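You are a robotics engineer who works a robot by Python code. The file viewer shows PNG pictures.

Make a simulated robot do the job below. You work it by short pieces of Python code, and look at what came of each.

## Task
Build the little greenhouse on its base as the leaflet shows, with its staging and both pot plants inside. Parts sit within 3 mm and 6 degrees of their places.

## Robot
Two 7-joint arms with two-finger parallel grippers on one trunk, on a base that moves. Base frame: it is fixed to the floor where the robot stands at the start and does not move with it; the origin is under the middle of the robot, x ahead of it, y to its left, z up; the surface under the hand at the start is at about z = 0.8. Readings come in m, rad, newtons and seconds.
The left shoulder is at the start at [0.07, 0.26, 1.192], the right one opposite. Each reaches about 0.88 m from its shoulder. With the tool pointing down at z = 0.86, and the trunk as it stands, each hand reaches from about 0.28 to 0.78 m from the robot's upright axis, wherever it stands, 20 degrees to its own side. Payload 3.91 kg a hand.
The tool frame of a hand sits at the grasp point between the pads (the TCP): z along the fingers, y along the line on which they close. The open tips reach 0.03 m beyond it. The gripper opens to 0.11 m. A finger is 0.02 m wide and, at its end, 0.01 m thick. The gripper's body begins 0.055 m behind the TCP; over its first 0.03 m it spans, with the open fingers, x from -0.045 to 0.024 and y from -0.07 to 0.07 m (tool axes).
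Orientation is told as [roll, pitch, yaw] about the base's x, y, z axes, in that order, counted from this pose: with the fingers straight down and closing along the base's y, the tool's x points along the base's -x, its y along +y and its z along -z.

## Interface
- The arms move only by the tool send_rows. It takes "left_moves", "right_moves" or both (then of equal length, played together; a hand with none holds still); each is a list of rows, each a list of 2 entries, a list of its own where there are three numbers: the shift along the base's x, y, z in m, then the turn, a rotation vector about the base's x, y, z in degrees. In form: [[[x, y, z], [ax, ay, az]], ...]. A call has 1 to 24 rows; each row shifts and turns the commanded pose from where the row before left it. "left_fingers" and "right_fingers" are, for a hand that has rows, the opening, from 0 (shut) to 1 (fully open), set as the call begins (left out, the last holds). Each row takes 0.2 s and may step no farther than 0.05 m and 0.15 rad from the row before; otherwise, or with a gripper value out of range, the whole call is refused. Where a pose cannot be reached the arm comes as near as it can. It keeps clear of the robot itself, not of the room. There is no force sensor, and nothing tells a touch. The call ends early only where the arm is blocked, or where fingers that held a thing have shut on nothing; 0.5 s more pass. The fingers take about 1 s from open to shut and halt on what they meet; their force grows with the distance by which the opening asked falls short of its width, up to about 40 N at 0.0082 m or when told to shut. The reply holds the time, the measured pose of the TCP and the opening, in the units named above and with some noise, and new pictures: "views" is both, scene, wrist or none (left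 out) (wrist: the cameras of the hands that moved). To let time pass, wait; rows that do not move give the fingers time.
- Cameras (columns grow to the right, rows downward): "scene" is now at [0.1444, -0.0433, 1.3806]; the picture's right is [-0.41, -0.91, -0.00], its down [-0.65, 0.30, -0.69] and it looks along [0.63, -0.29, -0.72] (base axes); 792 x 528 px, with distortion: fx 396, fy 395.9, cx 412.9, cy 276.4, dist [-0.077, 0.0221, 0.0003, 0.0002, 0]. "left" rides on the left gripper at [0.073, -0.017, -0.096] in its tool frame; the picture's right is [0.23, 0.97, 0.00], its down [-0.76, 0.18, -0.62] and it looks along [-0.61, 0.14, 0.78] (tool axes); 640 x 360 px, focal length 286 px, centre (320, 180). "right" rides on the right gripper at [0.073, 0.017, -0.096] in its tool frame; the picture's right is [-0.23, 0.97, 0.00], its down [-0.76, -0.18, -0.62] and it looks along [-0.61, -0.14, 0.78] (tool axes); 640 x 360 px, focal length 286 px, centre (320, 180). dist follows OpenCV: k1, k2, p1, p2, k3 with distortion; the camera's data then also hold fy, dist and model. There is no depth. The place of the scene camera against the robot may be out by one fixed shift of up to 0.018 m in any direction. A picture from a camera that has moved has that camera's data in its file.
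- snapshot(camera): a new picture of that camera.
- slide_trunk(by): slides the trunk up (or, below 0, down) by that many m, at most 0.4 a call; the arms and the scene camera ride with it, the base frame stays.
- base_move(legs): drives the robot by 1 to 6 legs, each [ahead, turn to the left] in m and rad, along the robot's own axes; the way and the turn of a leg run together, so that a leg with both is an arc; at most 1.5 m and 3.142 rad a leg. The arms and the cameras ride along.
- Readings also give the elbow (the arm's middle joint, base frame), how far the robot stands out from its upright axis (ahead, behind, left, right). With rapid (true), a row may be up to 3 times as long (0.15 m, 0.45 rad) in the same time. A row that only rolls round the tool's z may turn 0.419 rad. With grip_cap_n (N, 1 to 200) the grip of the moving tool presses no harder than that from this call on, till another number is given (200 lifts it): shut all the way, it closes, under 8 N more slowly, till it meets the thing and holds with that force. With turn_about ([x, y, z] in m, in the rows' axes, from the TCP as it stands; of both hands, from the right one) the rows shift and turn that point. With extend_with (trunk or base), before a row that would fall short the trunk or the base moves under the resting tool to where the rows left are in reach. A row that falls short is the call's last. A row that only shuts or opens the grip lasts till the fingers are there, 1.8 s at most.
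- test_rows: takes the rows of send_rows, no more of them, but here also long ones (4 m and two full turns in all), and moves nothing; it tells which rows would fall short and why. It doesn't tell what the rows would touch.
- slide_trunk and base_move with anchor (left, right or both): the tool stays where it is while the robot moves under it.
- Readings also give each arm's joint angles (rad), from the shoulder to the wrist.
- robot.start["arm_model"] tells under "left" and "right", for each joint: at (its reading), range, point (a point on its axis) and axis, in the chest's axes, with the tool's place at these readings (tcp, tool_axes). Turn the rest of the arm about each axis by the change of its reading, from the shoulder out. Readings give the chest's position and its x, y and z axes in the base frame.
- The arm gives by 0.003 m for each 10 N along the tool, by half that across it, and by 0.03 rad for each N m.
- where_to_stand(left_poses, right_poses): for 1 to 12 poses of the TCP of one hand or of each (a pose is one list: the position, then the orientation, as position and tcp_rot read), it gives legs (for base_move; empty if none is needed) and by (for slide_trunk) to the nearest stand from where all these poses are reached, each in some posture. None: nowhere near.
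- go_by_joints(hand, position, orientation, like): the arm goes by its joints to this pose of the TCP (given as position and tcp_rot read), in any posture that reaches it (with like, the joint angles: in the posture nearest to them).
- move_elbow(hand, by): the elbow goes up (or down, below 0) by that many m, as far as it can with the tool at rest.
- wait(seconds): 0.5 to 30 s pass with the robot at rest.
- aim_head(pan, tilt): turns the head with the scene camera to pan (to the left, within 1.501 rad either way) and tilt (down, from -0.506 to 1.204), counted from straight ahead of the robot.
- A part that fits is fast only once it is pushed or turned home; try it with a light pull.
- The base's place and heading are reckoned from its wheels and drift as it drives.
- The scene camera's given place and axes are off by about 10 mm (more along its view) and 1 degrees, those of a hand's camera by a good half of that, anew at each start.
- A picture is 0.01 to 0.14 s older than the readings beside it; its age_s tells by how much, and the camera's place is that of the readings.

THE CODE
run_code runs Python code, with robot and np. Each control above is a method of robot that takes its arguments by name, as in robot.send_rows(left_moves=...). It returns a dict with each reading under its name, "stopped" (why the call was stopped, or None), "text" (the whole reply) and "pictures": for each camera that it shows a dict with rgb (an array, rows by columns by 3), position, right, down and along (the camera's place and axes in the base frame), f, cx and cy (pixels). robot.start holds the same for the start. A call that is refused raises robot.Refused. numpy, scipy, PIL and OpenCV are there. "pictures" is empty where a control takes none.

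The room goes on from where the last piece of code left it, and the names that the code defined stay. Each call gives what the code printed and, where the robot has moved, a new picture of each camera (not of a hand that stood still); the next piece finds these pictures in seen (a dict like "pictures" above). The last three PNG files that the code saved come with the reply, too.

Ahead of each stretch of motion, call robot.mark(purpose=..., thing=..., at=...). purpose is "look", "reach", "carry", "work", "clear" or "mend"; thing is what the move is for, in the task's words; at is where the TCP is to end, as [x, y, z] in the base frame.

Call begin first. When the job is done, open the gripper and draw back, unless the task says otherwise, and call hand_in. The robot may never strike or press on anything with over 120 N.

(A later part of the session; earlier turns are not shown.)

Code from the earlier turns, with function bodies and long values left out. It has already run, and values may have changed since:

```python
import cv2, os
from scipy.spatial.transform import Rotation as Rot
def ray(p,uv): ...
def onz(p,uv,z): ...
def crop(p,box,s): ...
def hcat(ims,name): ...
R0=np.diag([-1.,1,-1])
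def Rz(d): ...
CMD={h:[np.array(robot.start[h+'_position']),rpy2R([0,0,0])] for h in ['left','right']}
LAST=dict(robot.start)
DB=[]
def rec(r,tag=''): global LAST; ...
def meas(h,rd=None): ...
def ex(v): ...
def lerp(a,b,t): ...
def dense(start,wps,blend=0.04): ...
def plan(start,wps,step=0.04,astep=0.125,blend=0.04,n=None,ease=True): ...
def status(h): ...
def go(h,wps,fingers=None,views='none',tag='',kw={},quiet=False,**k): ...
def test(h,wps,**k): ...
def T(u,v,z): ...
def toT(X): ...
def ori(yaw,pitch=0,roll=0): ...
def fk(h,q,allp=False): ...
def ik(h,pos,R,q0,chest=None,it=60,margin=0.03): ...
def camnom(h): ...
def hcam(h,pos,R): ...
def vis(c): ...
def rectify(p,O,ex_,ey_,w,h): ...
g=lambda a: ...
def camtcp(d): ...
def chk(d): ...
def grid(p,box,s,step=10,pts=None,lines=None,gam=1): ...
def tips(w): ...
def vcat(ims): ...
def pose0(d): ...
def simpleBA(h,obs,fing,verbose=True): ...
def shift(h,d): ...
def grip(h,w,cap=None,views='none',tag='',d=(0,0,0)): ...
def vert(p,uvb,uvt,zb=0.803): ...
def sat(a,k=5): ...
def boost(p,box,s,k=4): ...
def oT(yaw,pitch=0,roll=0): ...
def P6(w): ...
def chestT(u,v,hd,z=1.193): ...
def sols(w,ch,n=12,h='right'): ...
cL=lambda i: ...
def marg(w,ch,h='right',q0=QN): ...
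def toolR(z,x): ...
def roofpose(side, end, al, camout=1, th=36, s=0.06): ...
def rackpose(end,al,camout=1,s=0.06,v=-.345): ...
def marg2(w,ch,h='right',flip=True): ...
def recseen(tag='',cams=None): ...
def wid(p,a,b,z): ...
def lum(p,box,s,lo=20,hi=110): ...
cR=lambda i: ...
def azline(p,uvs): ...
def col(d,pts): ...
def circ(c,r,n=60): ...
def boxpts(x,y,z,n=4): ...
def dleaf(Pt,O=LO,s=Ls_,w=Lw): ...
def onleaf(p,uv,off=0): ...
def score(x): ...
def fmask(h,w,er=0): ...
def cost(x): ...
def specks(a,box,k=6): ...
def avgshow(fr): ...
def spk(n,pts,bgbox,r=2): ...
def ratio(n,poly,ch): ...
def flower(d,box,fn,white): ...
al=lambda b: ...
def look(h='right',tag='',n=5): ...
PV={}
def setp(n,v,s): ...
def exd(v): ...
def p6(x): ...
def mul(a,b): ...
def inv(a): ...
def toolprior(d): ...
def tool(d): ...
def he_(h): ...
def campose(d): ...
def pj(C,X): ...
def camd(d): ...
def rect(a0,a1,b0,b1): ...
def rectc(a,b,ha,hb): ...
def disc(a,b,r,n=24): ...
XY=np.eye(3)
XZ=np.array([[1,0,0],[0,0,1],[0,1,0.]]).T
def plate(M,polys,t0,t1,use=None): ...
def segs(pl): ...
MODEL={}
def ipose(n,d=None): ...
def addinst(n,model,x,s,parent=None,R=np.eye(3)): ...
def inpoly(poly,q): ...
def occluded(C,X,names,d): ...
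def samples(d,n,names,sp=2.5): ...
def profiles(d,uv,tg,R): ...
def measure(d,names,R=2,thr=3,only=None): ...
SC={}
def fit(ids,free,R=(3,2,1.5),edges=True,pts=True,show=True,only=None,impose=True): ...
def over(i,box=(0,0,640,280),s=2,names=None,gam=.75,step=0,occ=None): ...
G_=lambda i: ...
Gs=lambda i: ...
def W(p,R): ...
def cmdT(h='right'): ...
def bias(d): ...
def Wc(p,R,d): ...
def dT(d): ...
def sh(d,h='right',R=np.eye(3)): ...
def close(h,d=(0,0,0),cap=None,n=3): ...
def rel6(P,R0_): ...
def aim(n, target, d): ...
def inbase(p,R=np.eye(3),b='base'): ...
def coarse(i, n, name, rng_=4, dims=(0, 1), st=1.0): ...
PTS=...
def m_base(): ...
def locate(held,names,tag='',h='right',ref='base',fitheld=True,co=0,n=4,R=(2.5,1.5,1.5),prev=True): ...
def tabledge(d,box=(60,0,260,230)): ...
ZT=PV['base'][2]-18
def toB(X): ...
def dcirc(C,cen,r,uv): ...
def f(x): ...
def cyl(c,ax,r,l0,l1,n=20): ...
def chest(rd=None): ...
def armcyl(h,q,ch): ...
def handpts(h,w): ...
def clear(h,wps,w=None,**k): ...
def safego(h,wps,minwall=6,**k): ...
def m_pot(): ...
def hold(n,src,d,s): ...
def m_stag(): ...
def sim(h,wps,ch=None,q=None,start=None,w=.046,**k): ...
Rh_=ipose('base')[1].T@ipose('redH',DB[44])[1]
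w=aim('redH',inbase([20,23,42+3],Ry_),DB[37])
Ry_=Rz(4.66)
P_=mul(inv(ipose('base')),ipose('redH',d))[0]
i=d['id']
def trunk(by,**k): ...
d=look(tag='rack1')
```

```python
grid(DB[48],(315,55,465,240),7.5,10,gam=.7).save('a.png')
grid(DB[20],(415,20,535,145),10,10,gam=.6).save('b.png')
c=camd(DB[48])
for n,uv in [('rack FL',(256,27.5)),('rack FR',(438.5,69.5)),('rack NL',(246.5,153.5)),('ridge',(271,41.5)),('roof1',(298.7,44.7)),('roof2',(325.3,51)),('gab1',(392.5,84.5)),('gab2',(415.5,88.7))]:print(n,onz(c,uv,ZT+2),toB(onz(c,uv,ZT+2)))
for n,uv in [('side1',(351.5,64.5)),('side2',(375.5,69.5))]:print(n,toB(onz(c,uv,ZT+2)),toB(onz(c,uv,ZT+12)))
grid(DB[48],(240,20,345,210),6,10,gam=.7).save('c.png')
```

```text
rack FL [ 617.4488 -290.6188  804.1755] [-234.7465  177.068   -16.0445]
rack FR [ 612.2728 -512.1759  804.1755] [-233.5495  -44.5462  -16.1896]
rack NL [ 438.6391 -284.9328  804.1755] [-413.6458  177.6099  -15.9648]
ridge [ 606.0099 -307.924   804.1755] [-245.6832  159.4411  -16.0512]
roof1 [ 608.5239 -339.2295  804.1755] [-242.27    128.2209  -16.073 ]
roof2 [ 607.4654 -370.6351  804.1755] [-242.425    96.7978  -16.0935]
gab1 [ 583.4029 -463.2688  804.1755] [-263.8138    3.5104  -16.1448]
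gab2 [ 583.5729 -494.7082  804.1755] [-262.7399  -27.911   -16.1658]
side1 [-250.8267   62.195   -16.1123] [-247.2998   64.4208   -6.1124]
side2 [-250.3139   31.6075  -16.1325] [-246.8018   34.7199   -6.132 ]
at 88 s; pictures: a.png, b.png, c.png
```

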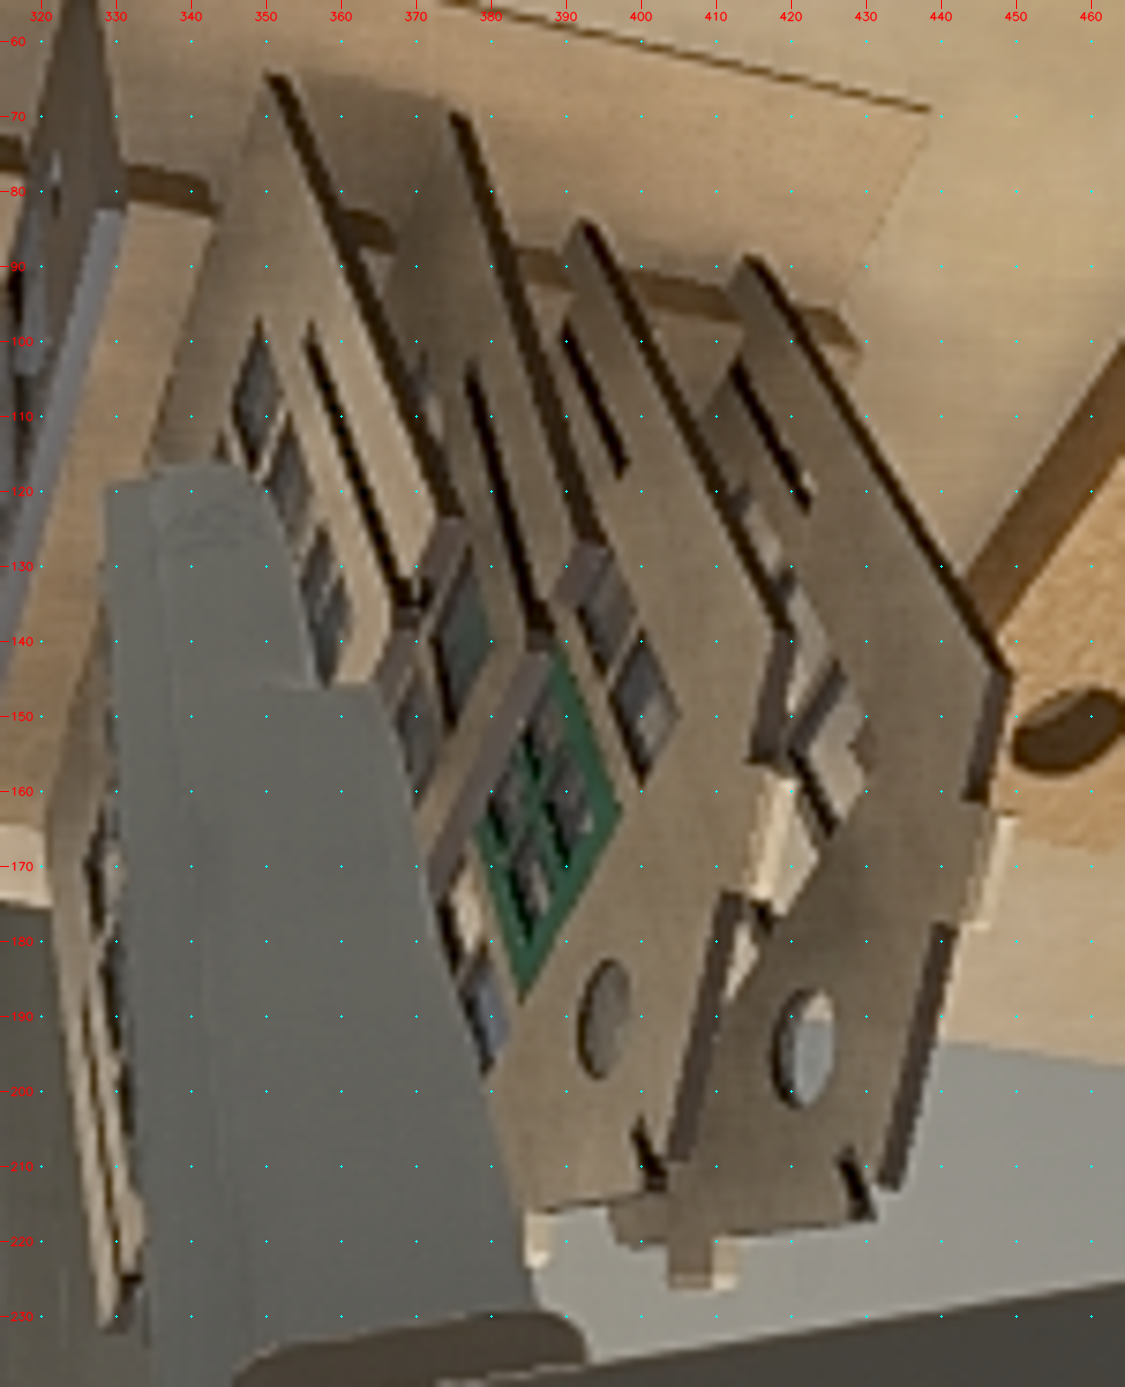

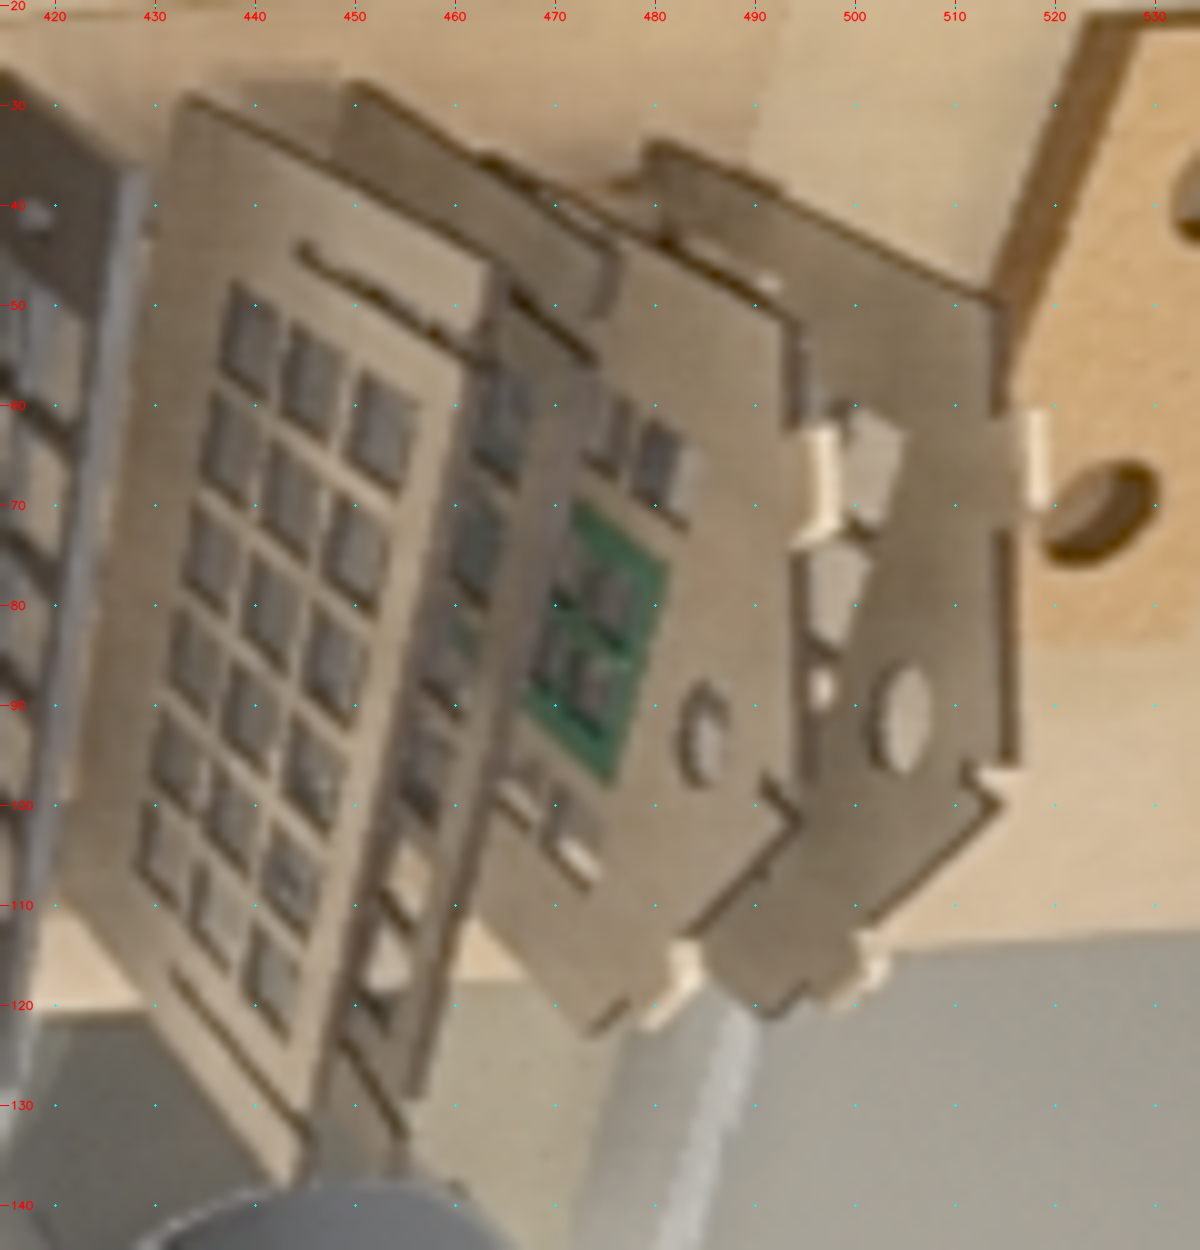

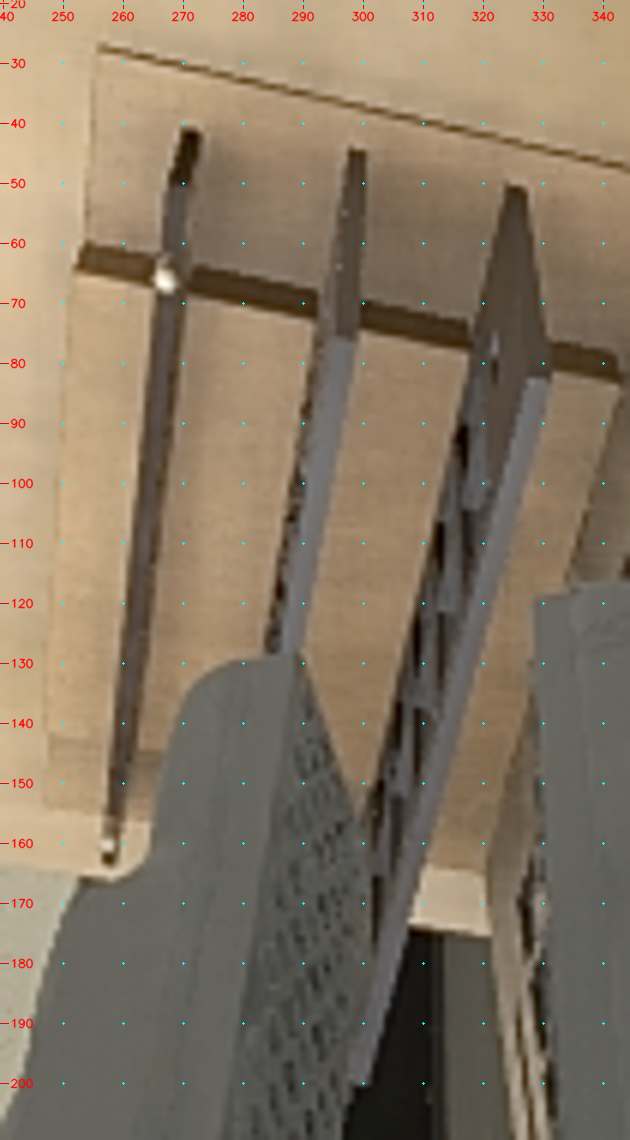

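```python
def camB(d):
    C=mul(inv(ipose('base')),campose(d));return dict(position=C[0],right=C[1][:,0],down=C[1][:,1],along=C[1][:,2],f=286.1,cx=320.,cy=180.,rgb=d['rgb'])
def onax(c,uv,k,val): o,dd=ray(c,uv);return o+dd*(val-o[k])/dd[k]
c=camB(DB[48]);O=np.array([-324,0,-16.1])
def pr(n,v,L,c=c):print(n,[(onax(c,uv,1,v)-O)[[0,2]].round(1).tolist() for uv in L])
pr('side1',67.8,[(349.8,64.3),(372.7,123.2),(356,97.5),(369.5,131),(366.5,138.5),(327.7,231.5),(320.5,162)])
pr('side2',36.7,[(374,69.3),(391.5,126.8),(377,102.5),(388,134.5),(384.5,141.7)])
pr('gab1',5.5,[(391,84),(417.3,138.3),(414.5,156.3),(416.3,157),(414,173.5),(410.5,173.5),(403.5,209.3),(399.5,204),(401,213.5),(384.7,216),(398,118),(395,190.5)])
pr('gab2',-25.8,[(413.7,88.3),(446.5,144.5),(442.7,161.3),(446.8,163),(443.5,178),(439,177.7),(431.5,213),(427.5,208),(428,217.3),(409.5,219.5),(409.5,226.3),(403.5,226),(403.5,220),(397.5,221),(422.5,122.5),(421.7,194.3)])
pr('roof2',98.9,[(323.7,50.5),(327.2,82),(297.7,199.5)])
c27=camB(DB[27]);print(c27['position'])
grid(DB[27],(450,0,640,180),7,10,gam=.5).save('a.png')
pr('roof1 right face',126.2,[(468,74),(582,162.5),(519,52),(534,84),(546,79.5),(565,95)],c27)
pr('ridge right face',157.4,[(480,118),(506,144),(543,144)],c27)
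```

```text
side1 [[78.7, 16.3], [89.2, 157.1], [74.4, 87.8], [82.0, 157.1], [74.9, 157.3], [-52.0, 156.3], [-69.4, 17.1]]
side2 [[77.2, 10.4], [70.2, 123.2], [62.0, 63.0], [61.7, 123.4], [53.1, 123.2]]
gab1 [[60.2, -0.4], [61.3, 119.8], [48.3, 131.5], [50.1, 134.8], [38.7, 145.8], [34.0, 140.8], [5.5, 162.4], [1.6, 152.1], [-0.7, 162.7], [-32.5, 140.3], [48.0, 61.3], [1.0, 132.1]]
gab2 [[60.9, -0.9], [61.0, 120.5], [47.3, 130.2], [50.7, 136.7], [38.7, 145.4], [33.8, 139.7], [4.6, 161.3], [1.8, 152.3], [-2.7, 161.1], [-33.8, 139.4], [-37.7, 146.2], [-49.0, 137.3], [-45.4, 131.0], [-58.5, 122.4], [47.7, 59.9], [1.2, 132.1]]
roof2 [[82.1, 1.3], [83.0, 86.4], [-75.2, 93.3]]
[-188.824    46.0501  143.2318]
roof1 right face [[81.5, 0.6], [81.5, 86.2], [55.1, -0.6], [66.6, 33.9], [61.9, 34.0], [63.9, 49.6]]
ridge right face [[77.7, -0.6], [77.8, 30.0], [65.2, 38.9]]
at 88 s; pictures: a.png
```

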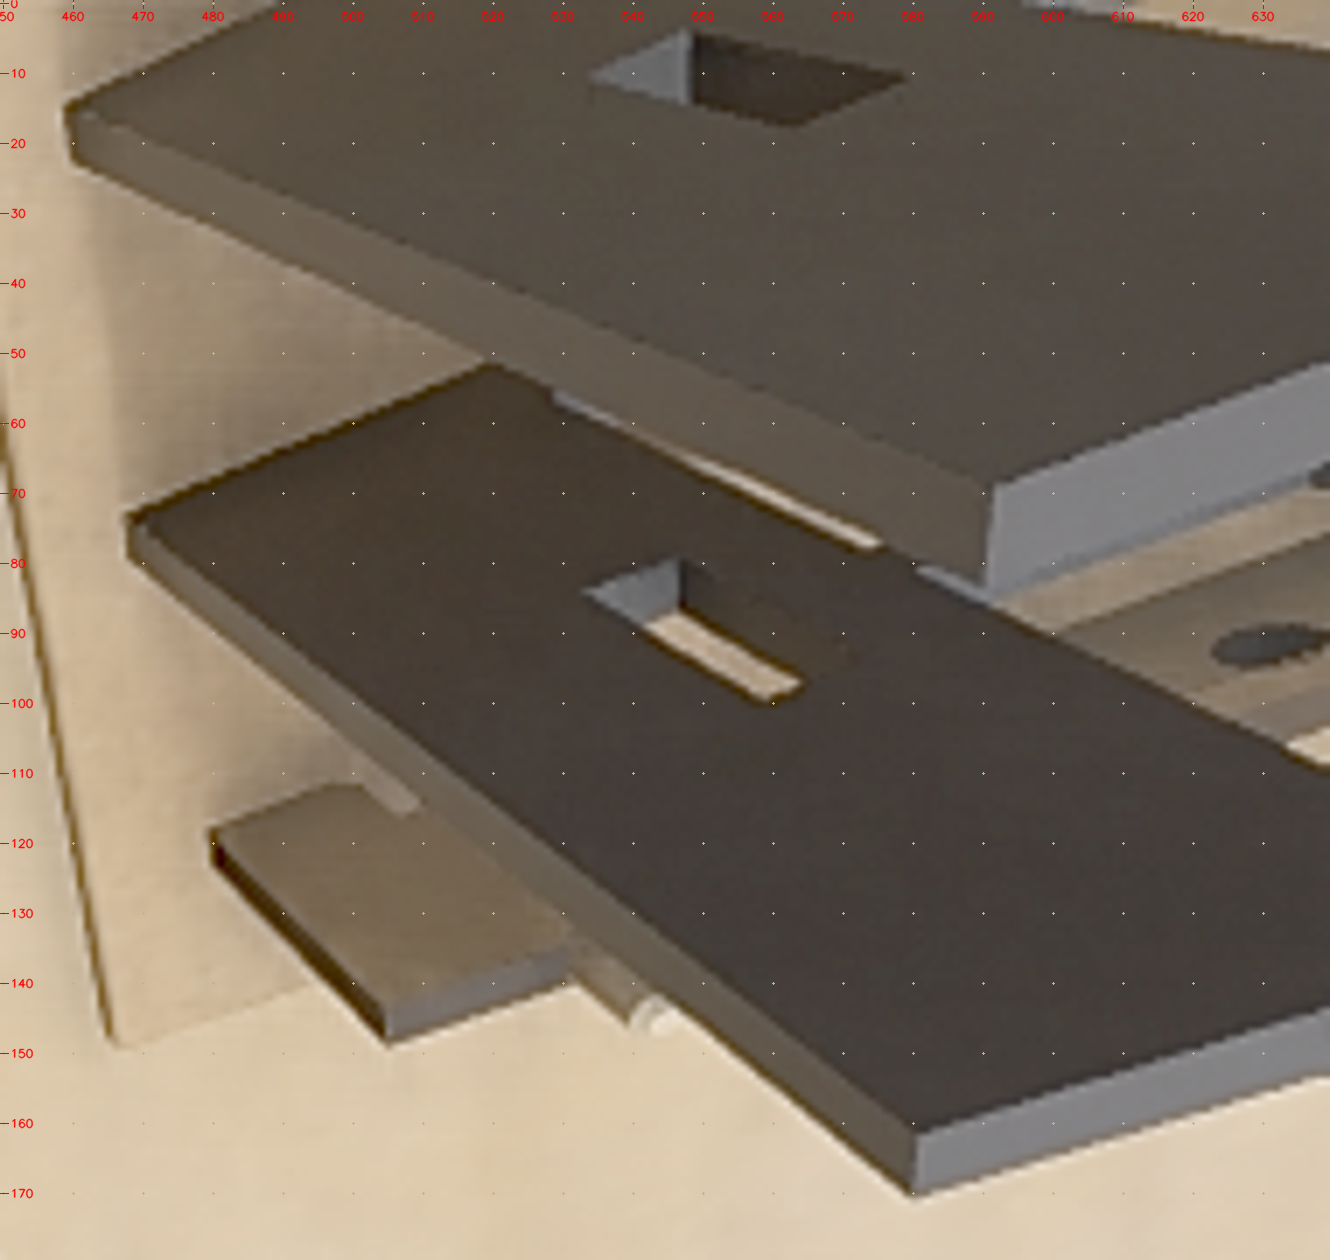

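```python
def sym(L): L=np.array(L,float);return np.vstack([L,L[::-1]*[-1,1]])
setp('gside',[76.5,120,64,2.2,60,9,1.2],[1,3,1,.2,2,1.5,.4])
def m_side():
    hl,H,sx,sw,sd,tb,c=PV['gside']
    return [plate(XZ,[sym([(26,0),(26,-tb),(46,-tb),(46,0),(hl,0),(hl,H),(sx+sw+c,H),(sx+sw,H-c),(sx+sw,sd),(sx-sw,sd),(sx-sw,H-c),(sx-sw-c,H)])],-2,2)]
setp('ggab',[60,120,36.5,50,7.8,7,2.2,152,60,132,8],[.5,2,2,2,.5,1,.2,2,2,2,1])
def m_gab():
    hw,He,th,s,tl,tH,sw,zb,sd,zc,r=PV['ggab'];t=np.radians(th);A=np.array([0,He+hw*np.tan(t)]);dd=np.array([np.cos(t),-np.sin(t)]);n=np.array([np.sin(t),np.cos(t)]);c=1.2
    return [plate(XZ,[sym([(48-sw-c,0),(48-sw,c),(48-sw,sd),(48+sw,sd),(48+sw,c),(48+sw+c,0),(hw,0),(hw,He),A+dd*(s+tl),A+dd*(s+tl)+n*tH,A+dd*(s-tl)+n*tH,A+dd*(s-tl),A+dd*(sw+c)/dd[0],A+dd*(sw+c)/dd[0]-[c,c],(sw,zb)]),disc(0,zc,r,16)],-2,2)]
setp('groof',[81,43,2.35,8.3,0],[1,1,.2,.5,1])
def m_roof():
    hl,hh,sw,sl,so=PV['groof'];sx=PV['gside'][2]
    return [plate(XZ,[rectc(0,0,hl,hh),rectc(sx,so,sw,sl),rectc(-sx,so,sw,sl)],-2,2)]
setp('gridge',[77,30,12,9,1.9],[1,1.5,3,1.5,.2])
def m_ridge():
    hl,H,sd,ph,r=PV['gridge'];sx=PV['gside'][2];sw=2.2;c=1.2
    return [plate(XZ,[sym([(sx-sw-c,0),(sx-sw,c),(sx-sw,sd),(sx+sw,sd),(sx+sw,c),(sx+sw+c,0),(hl,0),(hl,H)])],-2,2)]+[plate(XY,[disc(j*sx,0,r,6)],H,H+ph,[()]) for j in(-1,1)]
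def m_rack(): return [plate(XY,[rectc(0,0,89.5,110.8)],-2,0,[(1,)])]+[plate(XY,[rect(-54,54,a,b)],0,12,[()]) for a,b in [(-110.8,-96.3),(96.3,110.8)]+[(31.2*k+2.7,31.2*(k+1)-2.7) for k in range(-3,3)]]
MODEL.update(side=m_side,gab=m_gab,roof=m_roof,ridge=m_ridge,rack=m_rack)
addinst('rack','rack',[*inbase([-324,65.9,-16.1])[0],0,0,-1.65],[3,3,.5,.05,.05,.4])
sg=[1.5,.6,.3,2,.1,.5]
addinst('ridge0','ridge',[0,93.6,0,0,0,0],sg,'rack');addinst('roof1','roof',[0,62.4,43,0,0,0],[1.5,1.5,.7,2,.1,.5],'rack');addinst('roof2','roof',[0,31.2,43,0,0,0],[1.5,1.5,.7,2,.1,.5],'rack')
addinst('side1','side',[0,-.5,9,3,0,0],[1.5,.7,1,3,.1,.5],'rack');addinst('side2','side',[0,-31.2,9,-1,0,0],[1.5,.7,1,3,.1,.5],'rack');addinst('gab1','gab',[0,-62.4,0,0,0,0],sg,'rack');addinst('gab2','gab',[0,-93.6,0,0,0,0],sg,'rack')
RK=['rack','ridge0','roof1','roof2','side1','side2','gab1','gab2'];SC[48]=RK
S_=lambda k:PV['gside'][k]
PTS+=[(48,'side1',lambda:(S_(0),2,0),(349.8,64.3),.6),(48,'side1',lambda:(S_(0),2,S_(1)),(372.7,123.2),.6),(48,'side1',lambda:(-S_(0),2,S_(1)),(327.7,231.5),.6),(48,'side2',lambda:(S_(0),2,0),(374,69.3),.6),(48,'side2',lambda:(S_(0),2,S_(1)),(391.5,126.8),.6)]
fit([48],['side1','side2','gside'],edges=False,impose=False)
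over(48,(235,15,465,240),5).save('a.png')
```

```text
side1 [-0.73 -0.83  9.8   3.24  0.02 -0.22] +- [0.83 0.54 0.9  0.34 0.1  0.27]
side2 [ -0.67 -31.32   9.23  -2.58  -0.01  -0.07] +- [0.81 0.58 0.93 0.39 0.1  0.42]
gside [ 77.4  125.81  64.     2.2   60.     9.     1.2 ] +- [0.55 0.96 1.   0.2  2.   1.5  0.4 ]
{}
at 88 s; pictures: a.png
```

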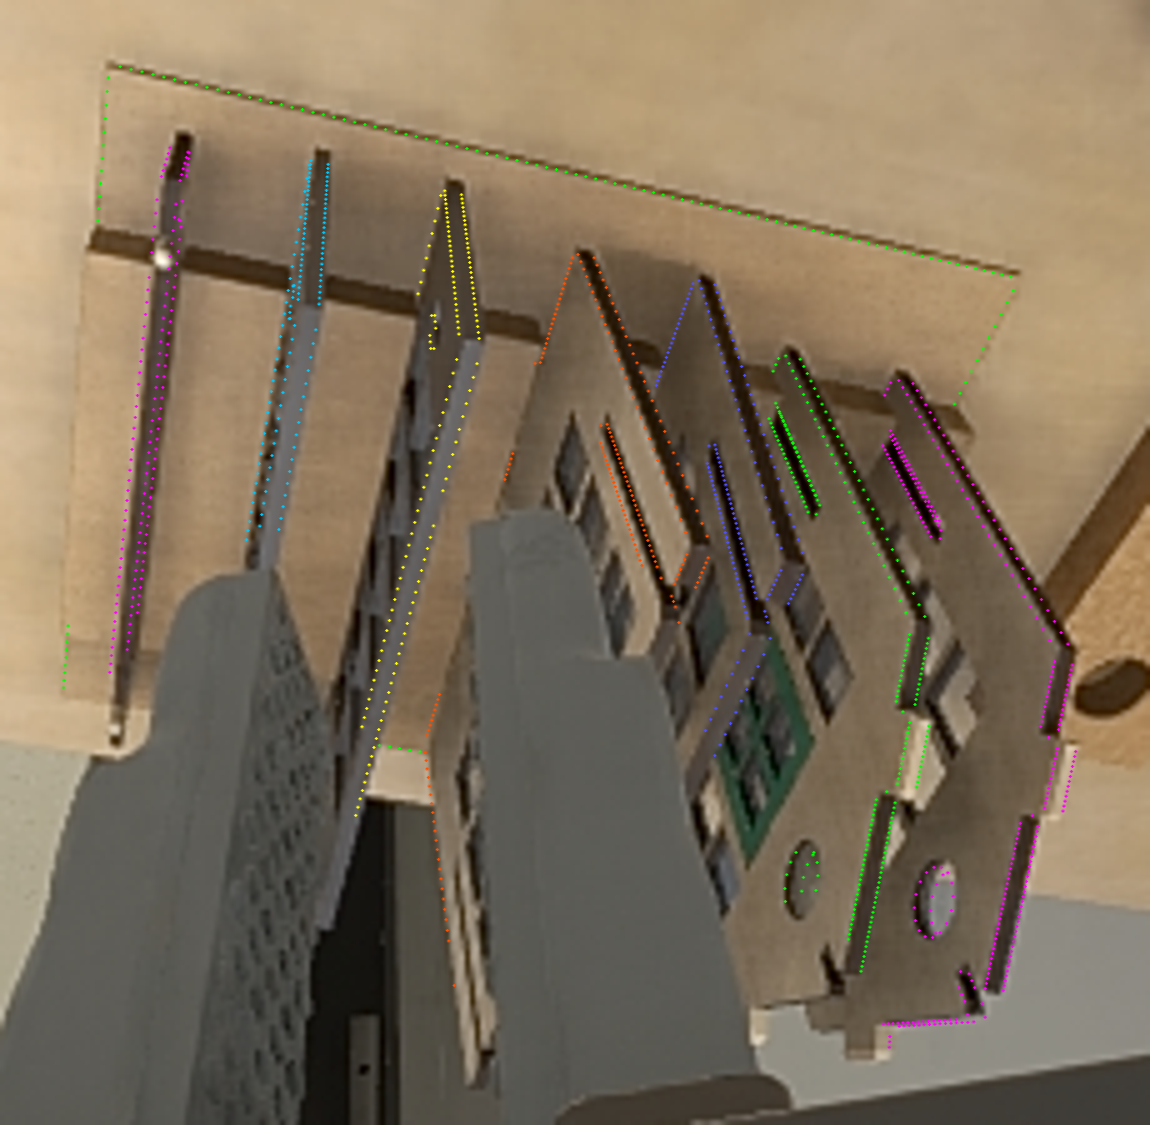

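```python
def fmask(h,w,er=0):
    m=np.ones((360,640),np.uint8);C=he_(h);y=w*500
    for sg in(1,-1):
        for P in [boxpts((-10,10.3),(sg*(y+.3),sg*(y+10.5)),(0,29.8),2),boxpts((-10,10.3),(sg*(y+.3),sg*(y+15)),(-55,7),2),boxpts((-14,13),(sg*(y+3),sg*(y+18)),(-60,-39),2)]:
            cv2.fillConvexPoly(m,cv2.convexHull(pj(C,P).round().astype(np.int32)),0)
    body={'right':[(10,360),(66,286),(565,210),(640,300),(640,360)],'left':[(0,360),(0,330),(28,298),(103,208),(568,275),(640,350),(640,360)]}[h]
    cv2.fillPoly(m,[np.array(body)],0)
    if er: m=cv2.erode(np.pad(m,1),cv2.getStructuringElement(cv2.MORPH_ELLIPSE,(2*er+1,)*2))[1:-1,1:-1]
    return m
a=DB[48]['rgb'].copy();m=fmask('right',.017);a[(m==0)&(cv2.dilate(m,np.ones((3,3),np.uint8))>0)]=(255,0,0);crop(a,(200,100,410,270),3).save('c.png')
for i in(19,20):setp('im%d'%i,np.zeros(6),[20,20,1,.15,.15,1.5]);SC[i]=RK
SC[26]=['base','stag0']+RK;SC[27]=['base','stag0']+RK;SC[22]=['base','stag0']+RK
Gg=lambda k:PV['ggab'][k]
PTS+=[(20,'rack',(89.5,110.8,0),(370,26),1),(20,'rack',(89.5,-110.8,0),(494.5,14.5),1),(20,'rack',(-89.5,110.8,0),(368.5,115.5),1),(20,'gab2',lambda:(Gg(0),0,Gg(1)),(514.5,49.5),1),
(19,'rack',(-89.5,-110.8,0),(427.3,92.8),1),(19,'rack',(89.5,-110.8,0),(374.7,174.7),1),(19,'gab2',lambda:(0,-2,Gg(9)),(428.7,187),1),
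(20,'side1',lambda:(S_(0),2,S_(1)),(463.3,46),.7),(20,'side1',lambda:(S_(0),2,0),(432.7,29),.7)]
fit([19,20],[],edges=False,show=False)
fit([19,20,22,26,27,48],RK+['gside','ggab','groof','gridge'],R=(2.5,2,1.5))
hcat([over(20,(360,5,530,150),4.5),over(19,(365,85,485,240),4.5)],'b.png');over(48,(235,15,465,240),5).save('a.png')
```

```text
rack [ 525.58 -399.18  804.41   -0.      0.03   -1.33] +- [0.11 0.22 0.29 0.05 0.04 0.06]
ridge0 [-0.34 92.11 -0.02  0.12  0.01  0.08] +- [0.3  0.21 0.24 0.39 0.09 0.1 ]
roof1 [-0.34 61.03 43.44 -0.08  0.01  0.04] +- [0.25 0.18 0.24 0.11 0.07 0.11]
roof2 [-0.2  30.05 43.56 -0.14 -0.02  0.06] +- [0.26 0.17 0.29 0.09 0.07 0.1 ]
side1 [-0.31 -1.27 10.39  3.16  0.04 -0.31] +- [0.4  0.25 0.7  0.14 0.09 0.11]
side2 [ -0.65 -32.01   9.25  -2.9   -0.01  -0.09] +- [0.38 0.31 0.61 0.14 0.09 0.15]
gab1 [  0.48 -62.28   0.02  -0.03   0.03  -0.1 ] +- [0.31 0.34 0.23 0.14 0.09 0.19]
gab2 [  0.45 -93.2    0.03  -0.09   0.04  -0.14] +- [0.3  0.34 0.23 0.14 0.09 0.2 ]
gside [ 77.4  125.98  65.16   2.    60.14   9.     1.32] +- [0.24 0.62 0.22 0.09 0.88 1.5  0.39]
ggab [ 60.68 120.54  35.15  48.77   8.02   6.72   2.11 151.5   60.68 131.47   8.92] +- [0.17 0.48 0.3  0.25 0.18 0.22 0.12 0.51 0.71 0.39 0.1 ]
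groof [82.07 42.83  2.61  8.4  -0.07] +- [0.22 0.16 0.04 0.1  0.12]
gridge [78.93 29.93  7.9   9.    1.9 ] +- [0.29 0.31 0.45 1.5  0.2 ]
im19 [ 5.53  3.72 -1.11  0.    0.05 -0.05] +- [1.17 0.89 0.76 0.11 0.11 0.14]
im20 [ 4.41 -2.76 -2.33  0.06 -0.04 -0.  ] +- [1.01 0.88 0.66 0.1  0.11 0.09]
im22 [ 0.55  0.1   0.13  0.03  0.04 -0.02] +- [0.46 0.46 0.32 0.08 0.08 0.05]
im26 [-0.53  0.11 -0.07  0.06  0.02 -0.02] +- [0.19 0.22 0.19 0.06 0.05 0.04]
im27 [-0.16  0.27  0.34 -0.02  0.05 -0.02] +- [0.03 0.05 0.08 0.04 0.03 0.02]
im48 [-0.22 -0.1  -0.43 -0.02 -0.17  0.04] +- [0.37 0.31 0.41 0.07 0.08 0.07]
{(19, 'rack'): (30, 0.23), (19, 'roof1'): (1, 1.39), (19, 'side1'): (3, 0.91), (19, 'side2'): (13, 0.1), (19, 'gab1'): (29, 0.08), (19, 'gab2'): (50, 0.14), (20, 'rack'): (49, 0.34), (20, 'ridge0'): (37, 0.16), (20, 'roof1'): (51, 0.16), (20, 'roof2'): (38, 0.23), (20, 'side1'): (49, 0.22), (20, 'side2'): (35, 0.14), (20, 'gab1'): (56, 0.13), (20, 'gab2'): (54, 0.18), (22, 'base'): (44, 0.2), (22, 'stag0'): (68, 0.12), (22, 'rack'): (20, 0.24), (22, 'ridge0'): (44, 0.09), (22, 'roof1'): (41, 0.07), (26, 'base'): (163, 0.15), (26, 'stag0'): (93, 0.15), (26, 'rack'): (26, 0.07), (26, 'ridge0'): (46, 0.11), (26, 'roof1'): (49, 0.06), (27, 'base'): (212, 0.06), (27, 'stag0'): (240, 0.23), (27, 'rack'): (72, 0.06), (27, 'ridge0'): (50, 0.16), (27, 'roof1'): (128, 0.05), (27, 'roof2'): (117, 0.09), (48, 'rack'): (53, 0.09), (48, 'ridge0'): (38, 0.17), (48, 'roof1'): (38, 0.2), (48, 'roof2'): (71, 0.22), (48, 'side1'): (94, 0.13), (48, 'side2'): (74, 0.08), (48, 'gab1'): (115, 0.16), (48, 'gab2'): (119, 0.14)}
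at 88 s; pictures: c.png, b.png, a.png
```

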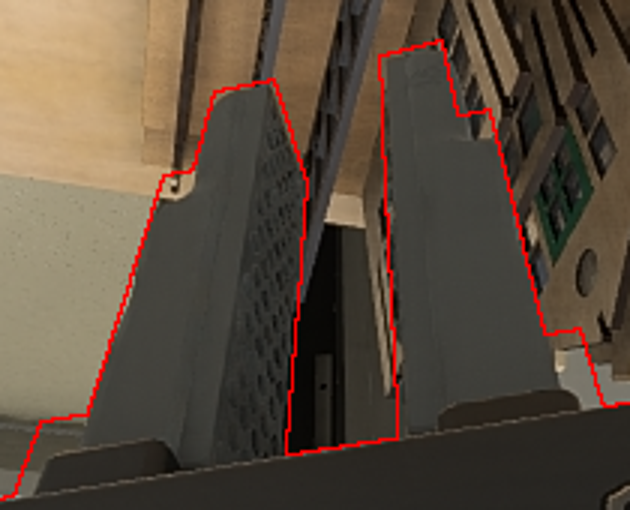

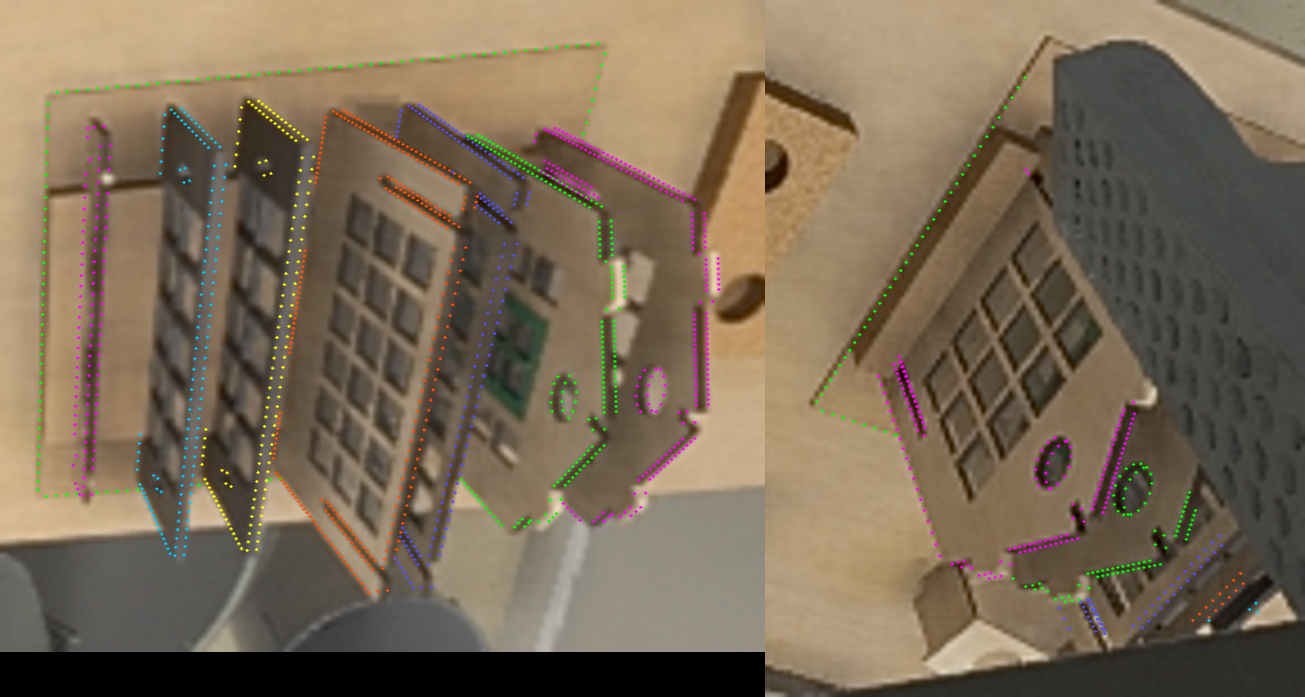

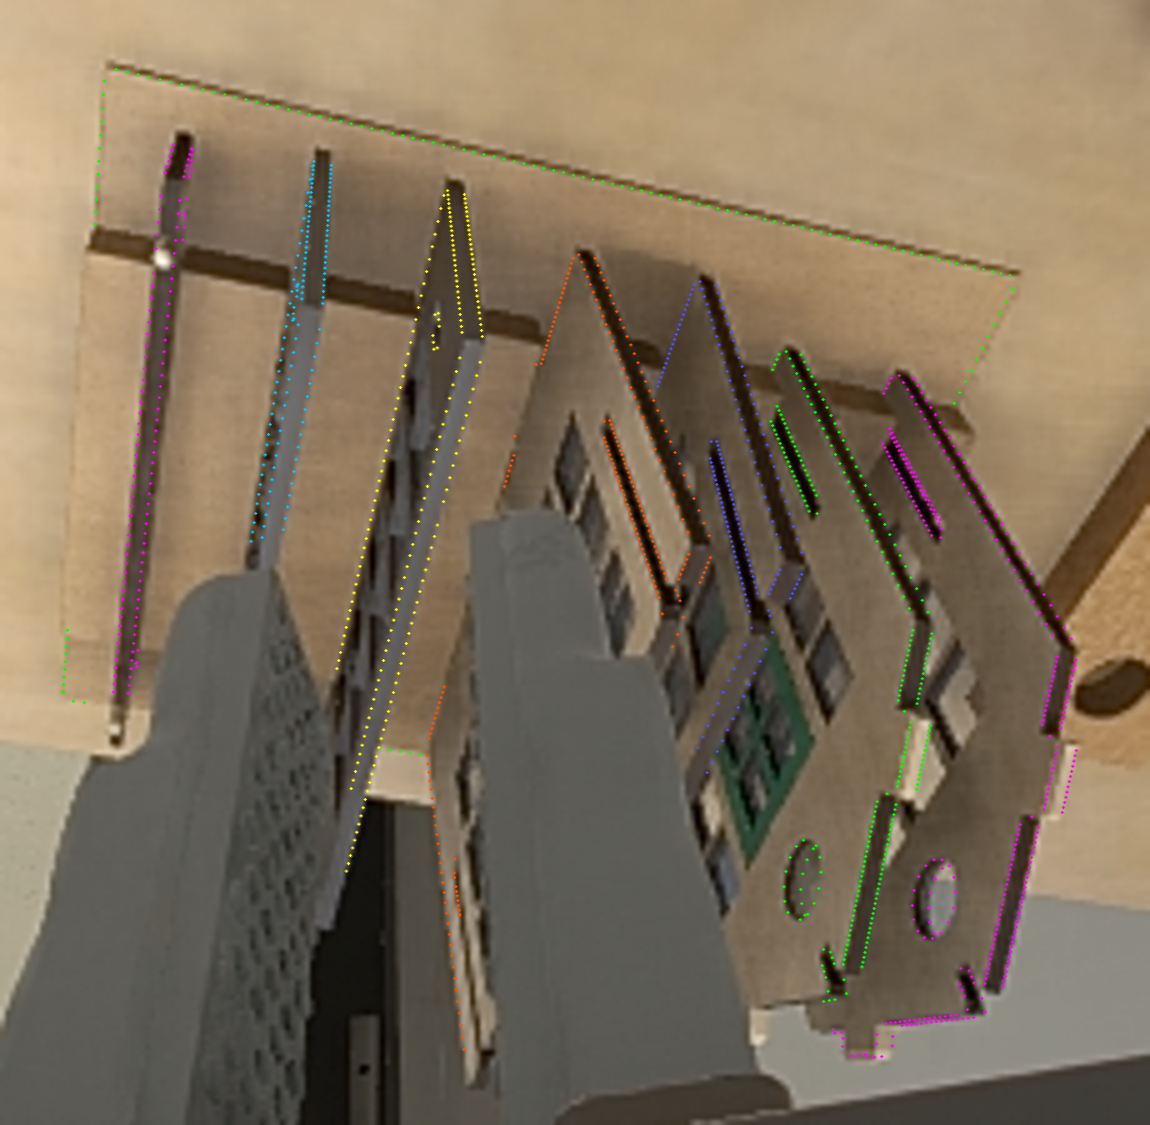

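```python
def inrack(p,R=np.eye(3)): return mul(ipose('rack'),(np.array(p,float),R))
tg=inrack([-.3,-1.2,136+8+29.5],ori(180))
r=safego('right',[Wc(tg[0]+[15,5,25],tg[1],DB[48]),Wc(*tg,DB[48])],fingers=.022,blend=.02)
d=locate(None,['side1','side2','gab1','gab2','roof1','roof2','ridge0','rack'],'side1 pre',co=3)
def toolin(d,ref): P=mul(inv(ipose(ref)),tool(d));return P[0].round(2),np.degrees(Rot.from_matrix(P[1]@R0.T).as_euler('xyz')).round(2)
print(toolin(d,'rack'));i=d['id']
fit([48,i],['side1','side2','gside']);print(toolin(d,'rack'))
for n in['side1','side2']:print(n,'top in tool',mul(inv(tool(d)),mul(ipose(n),(np.array([0,0,S_(1)]),np.eye(3))))[0])
over(i,(100,0,560,270),3).save('a.png')
```

```text
clear: wall 108 (end 155) leaflet 157 rightwall 444 table 145 ikerr 0.0 q [ 1.35 -0.19 -2.31  2.34 -1.19 -0.63  1.16]
6 every row is in reach
right pos [ 0.3731 -0.5423  0.9766] rpy [ -0.2  -0.1 160.7] open 0.0222 err mm [ 0.2 -0.4 -0.4] deg [-0.04  0.2   0.01] t 89.3
q [1.351, -0.188, -2.304, 2.337, -1.187, -0.628, 1.157] chest z 1.4188
49 right cam-cmd [ 0.03 -0.3  -1.22] [-0.14  0.26 -0.09] cam-meas [-0.18  0.07 -0.77]
tool [ 525.17 -398.89  976.58] bias [ 1.68 -0.53 -0.46] im [ 1.36 -0.25 -0.02 -0.01  0.12 -0.07]
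(array([ -0.51,   0.28, 172.17]), array([  -0.11,   -0.16, -179.93]))
side1 [ 0.65 -1.15 10.19  2.93  0.03 -0.23] +- [0.35 0.21 0.62 0.1  0.09 0.09]
side2 [  0.66 -31.25  10.56  -3.15   0.03  -0.29] +- [0.43 0.3  0.65 0.13 0.09 0.17]
gside [ 76.96 126.84  65.02   1.99  60.82   9.     1.31] +- [0.31 0.63 0.32 0.09 1.   1.5  0.38]
im48 [-0.27  0.09 -0.45 -0.06 -0.18  0.08] +- [0.28 0.2  0.18 0.05 0.07 0.04]
im49 [ 1.45 -0.08  0.11 -0.09  0.11 -0.1 ] +- [0.08 0.05 0.05 0.03 0.05 0.03]
{(48, 'rack'): (53, 0.09), (48, 'ridge0'): (38, 0.13), (48, 'roof1'): (36, 0.18), (48, 'roof2'): (71, 0.24), (48, 'side1'): (94, 0.15), (48, 'side2'): (72, 0.1), (48, 'gab1'): (115, 0.14), (48, 'gab2'): (118, 0.16), (49, 'side1'): (45, 0.26), (49, 'side2'): (33, 0.2), (49, 'gab1'): (134, 0.17), (49, 'gab2'): (128, 0.19), (49, 'roof1'): (30, 0.08), (49, 'roof2'): (75, 0.22), (49, 'ridge0'): (33, 0.12), (49, 'rack'): (18, 0.42)}
(array([ -0.43,   0.45, 172.3 ]), array([  -0.03,   -0.15, -179.96]))
side1 top in tool [ 1.1984  8.1022 35.429 ]
side2 top in tool [ 1.252  24.7571 35.0787]
at 89 s; pictures: scene, right, a.png
```

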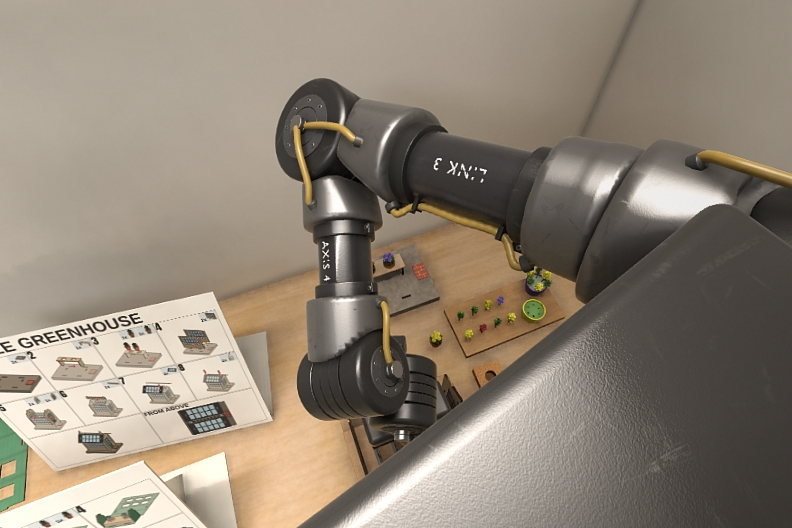

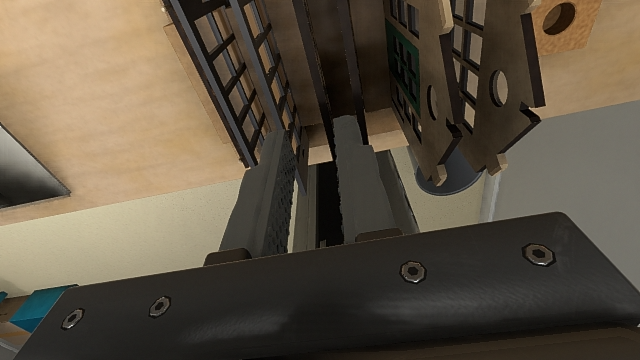

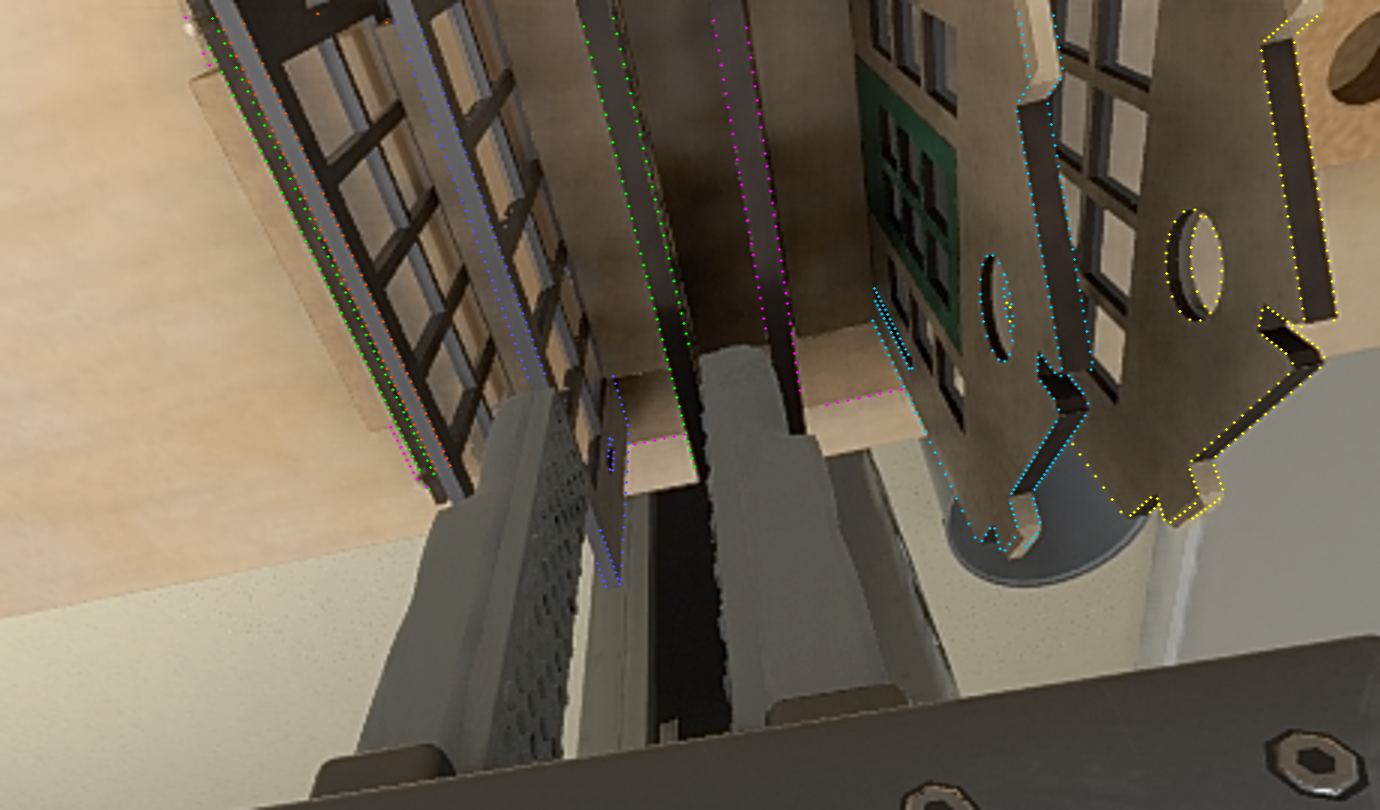

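```python
r=go('right',[sh((1,-1.1,-3)),sh((1,-1.1,-25))],step=.008,blend=.001)
d=locate(None,['gab1','gab2','roof1','roof2','ridge0','rack'],'side1 at',co=2);print(toolin(d,'rack'))
assert abs(toolin(d,'rack')[0][2]-147.3)<2.5
close('right',cap=40)
addinst('sideH','side',[0,0,137,0,0,0],[1.5,.8,1.5,.3,.4,.3],'tool',np.diag([1.,-1,-1]))
d=locate(None,['gab1','gab2','roof1','roof2','ridge0','rack'],'side1 grip',co=2);i=d['id'];print(toolin(d,'rack'))
P=mul(inv(tool(d)),inrack([PV['side1'][0],-1,PV['side1'][2]]));x=rel6(P,np.diag([1.,-1,-1]));print(x);x[[1,3,5]]=0;setp('sideH',x,[.7,.8,.7,.3,.2,.3]);SC[i]+=['sideH'];fit([i],['sideH'])
over(i,(100,0,560,270),3).save('a.png')
```

```text
right pos [ 0.3735 -0.544   0.9542] rpy [ -0.2  -0.1 160.8] open 0.0222 err mm [ 0.  -0.7  2.2] deg [-0.04  0.2   0.12] t 90.6
50 right cam-cmd [-0.76 -1.39  0.54] [-0.1   0.29  0.1 ] cam-meas [-0.76 -0.68 -1.62]
tool [ 526.71 -400.32  953.69] bias [ 2.22 -0.87  1.65] im [ 1.99 -0.19 -0.51 -0.11  0.15 -0.16]
(array([  1.08,  -1.12, 149.28]), array([  -0.01,   -0.2 , -179.87]))
right pos [ 0.3736 -0.5439  0.9539] rpy [ -0.2  -0.1 160.8] open 0.0024 err mm [ 0.1 -0.6  1.9] deg [-0.04  0.2   0.12] t 91.2
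51 right cam-cmd [-0.64 -1.39  0.33] [-0.1   0.28  0.1 ] cam-meas [-0.75 -0.78 -1.53]
tool [ 526.86 -400.37  953.39] bias [ 2.37 -0.92  1.35] im [ 2.07 -0.37 -0.51 -0.11  0.11 -0.2 ]
(array([  1.23,  -1.17, 148.98]), array([  -0.02,   -0.17, -179.91]))
[ -0.167   -0.1283 138.7908  -0.0157   0.1668   0.0888]
sideH [ -0.27   0.04 138.85   0.02   0.17   0.11] +- [0.57 0.52 0.65 0.23 0.19 0.14]
im51 [ 2.08 -0.37 -0.51 -0.11  0.11 -0.21] +- [0.06 0.03 0.03 0.03 0.04 0.03]
{(51, 'gab1'): (161, 0.17), (51, 'gab2'): (155, 0.2), (51, 'roof1'): (60, 0.11), (51, 'roof2'): (54, 0.09), (51, 'ridge0'): (3, 0.22), (51, 'rack'): (10, 0.31), (51, 'sideH'): (33, 0.07)}
at 91 s; pictures: scene, right, a.png
```

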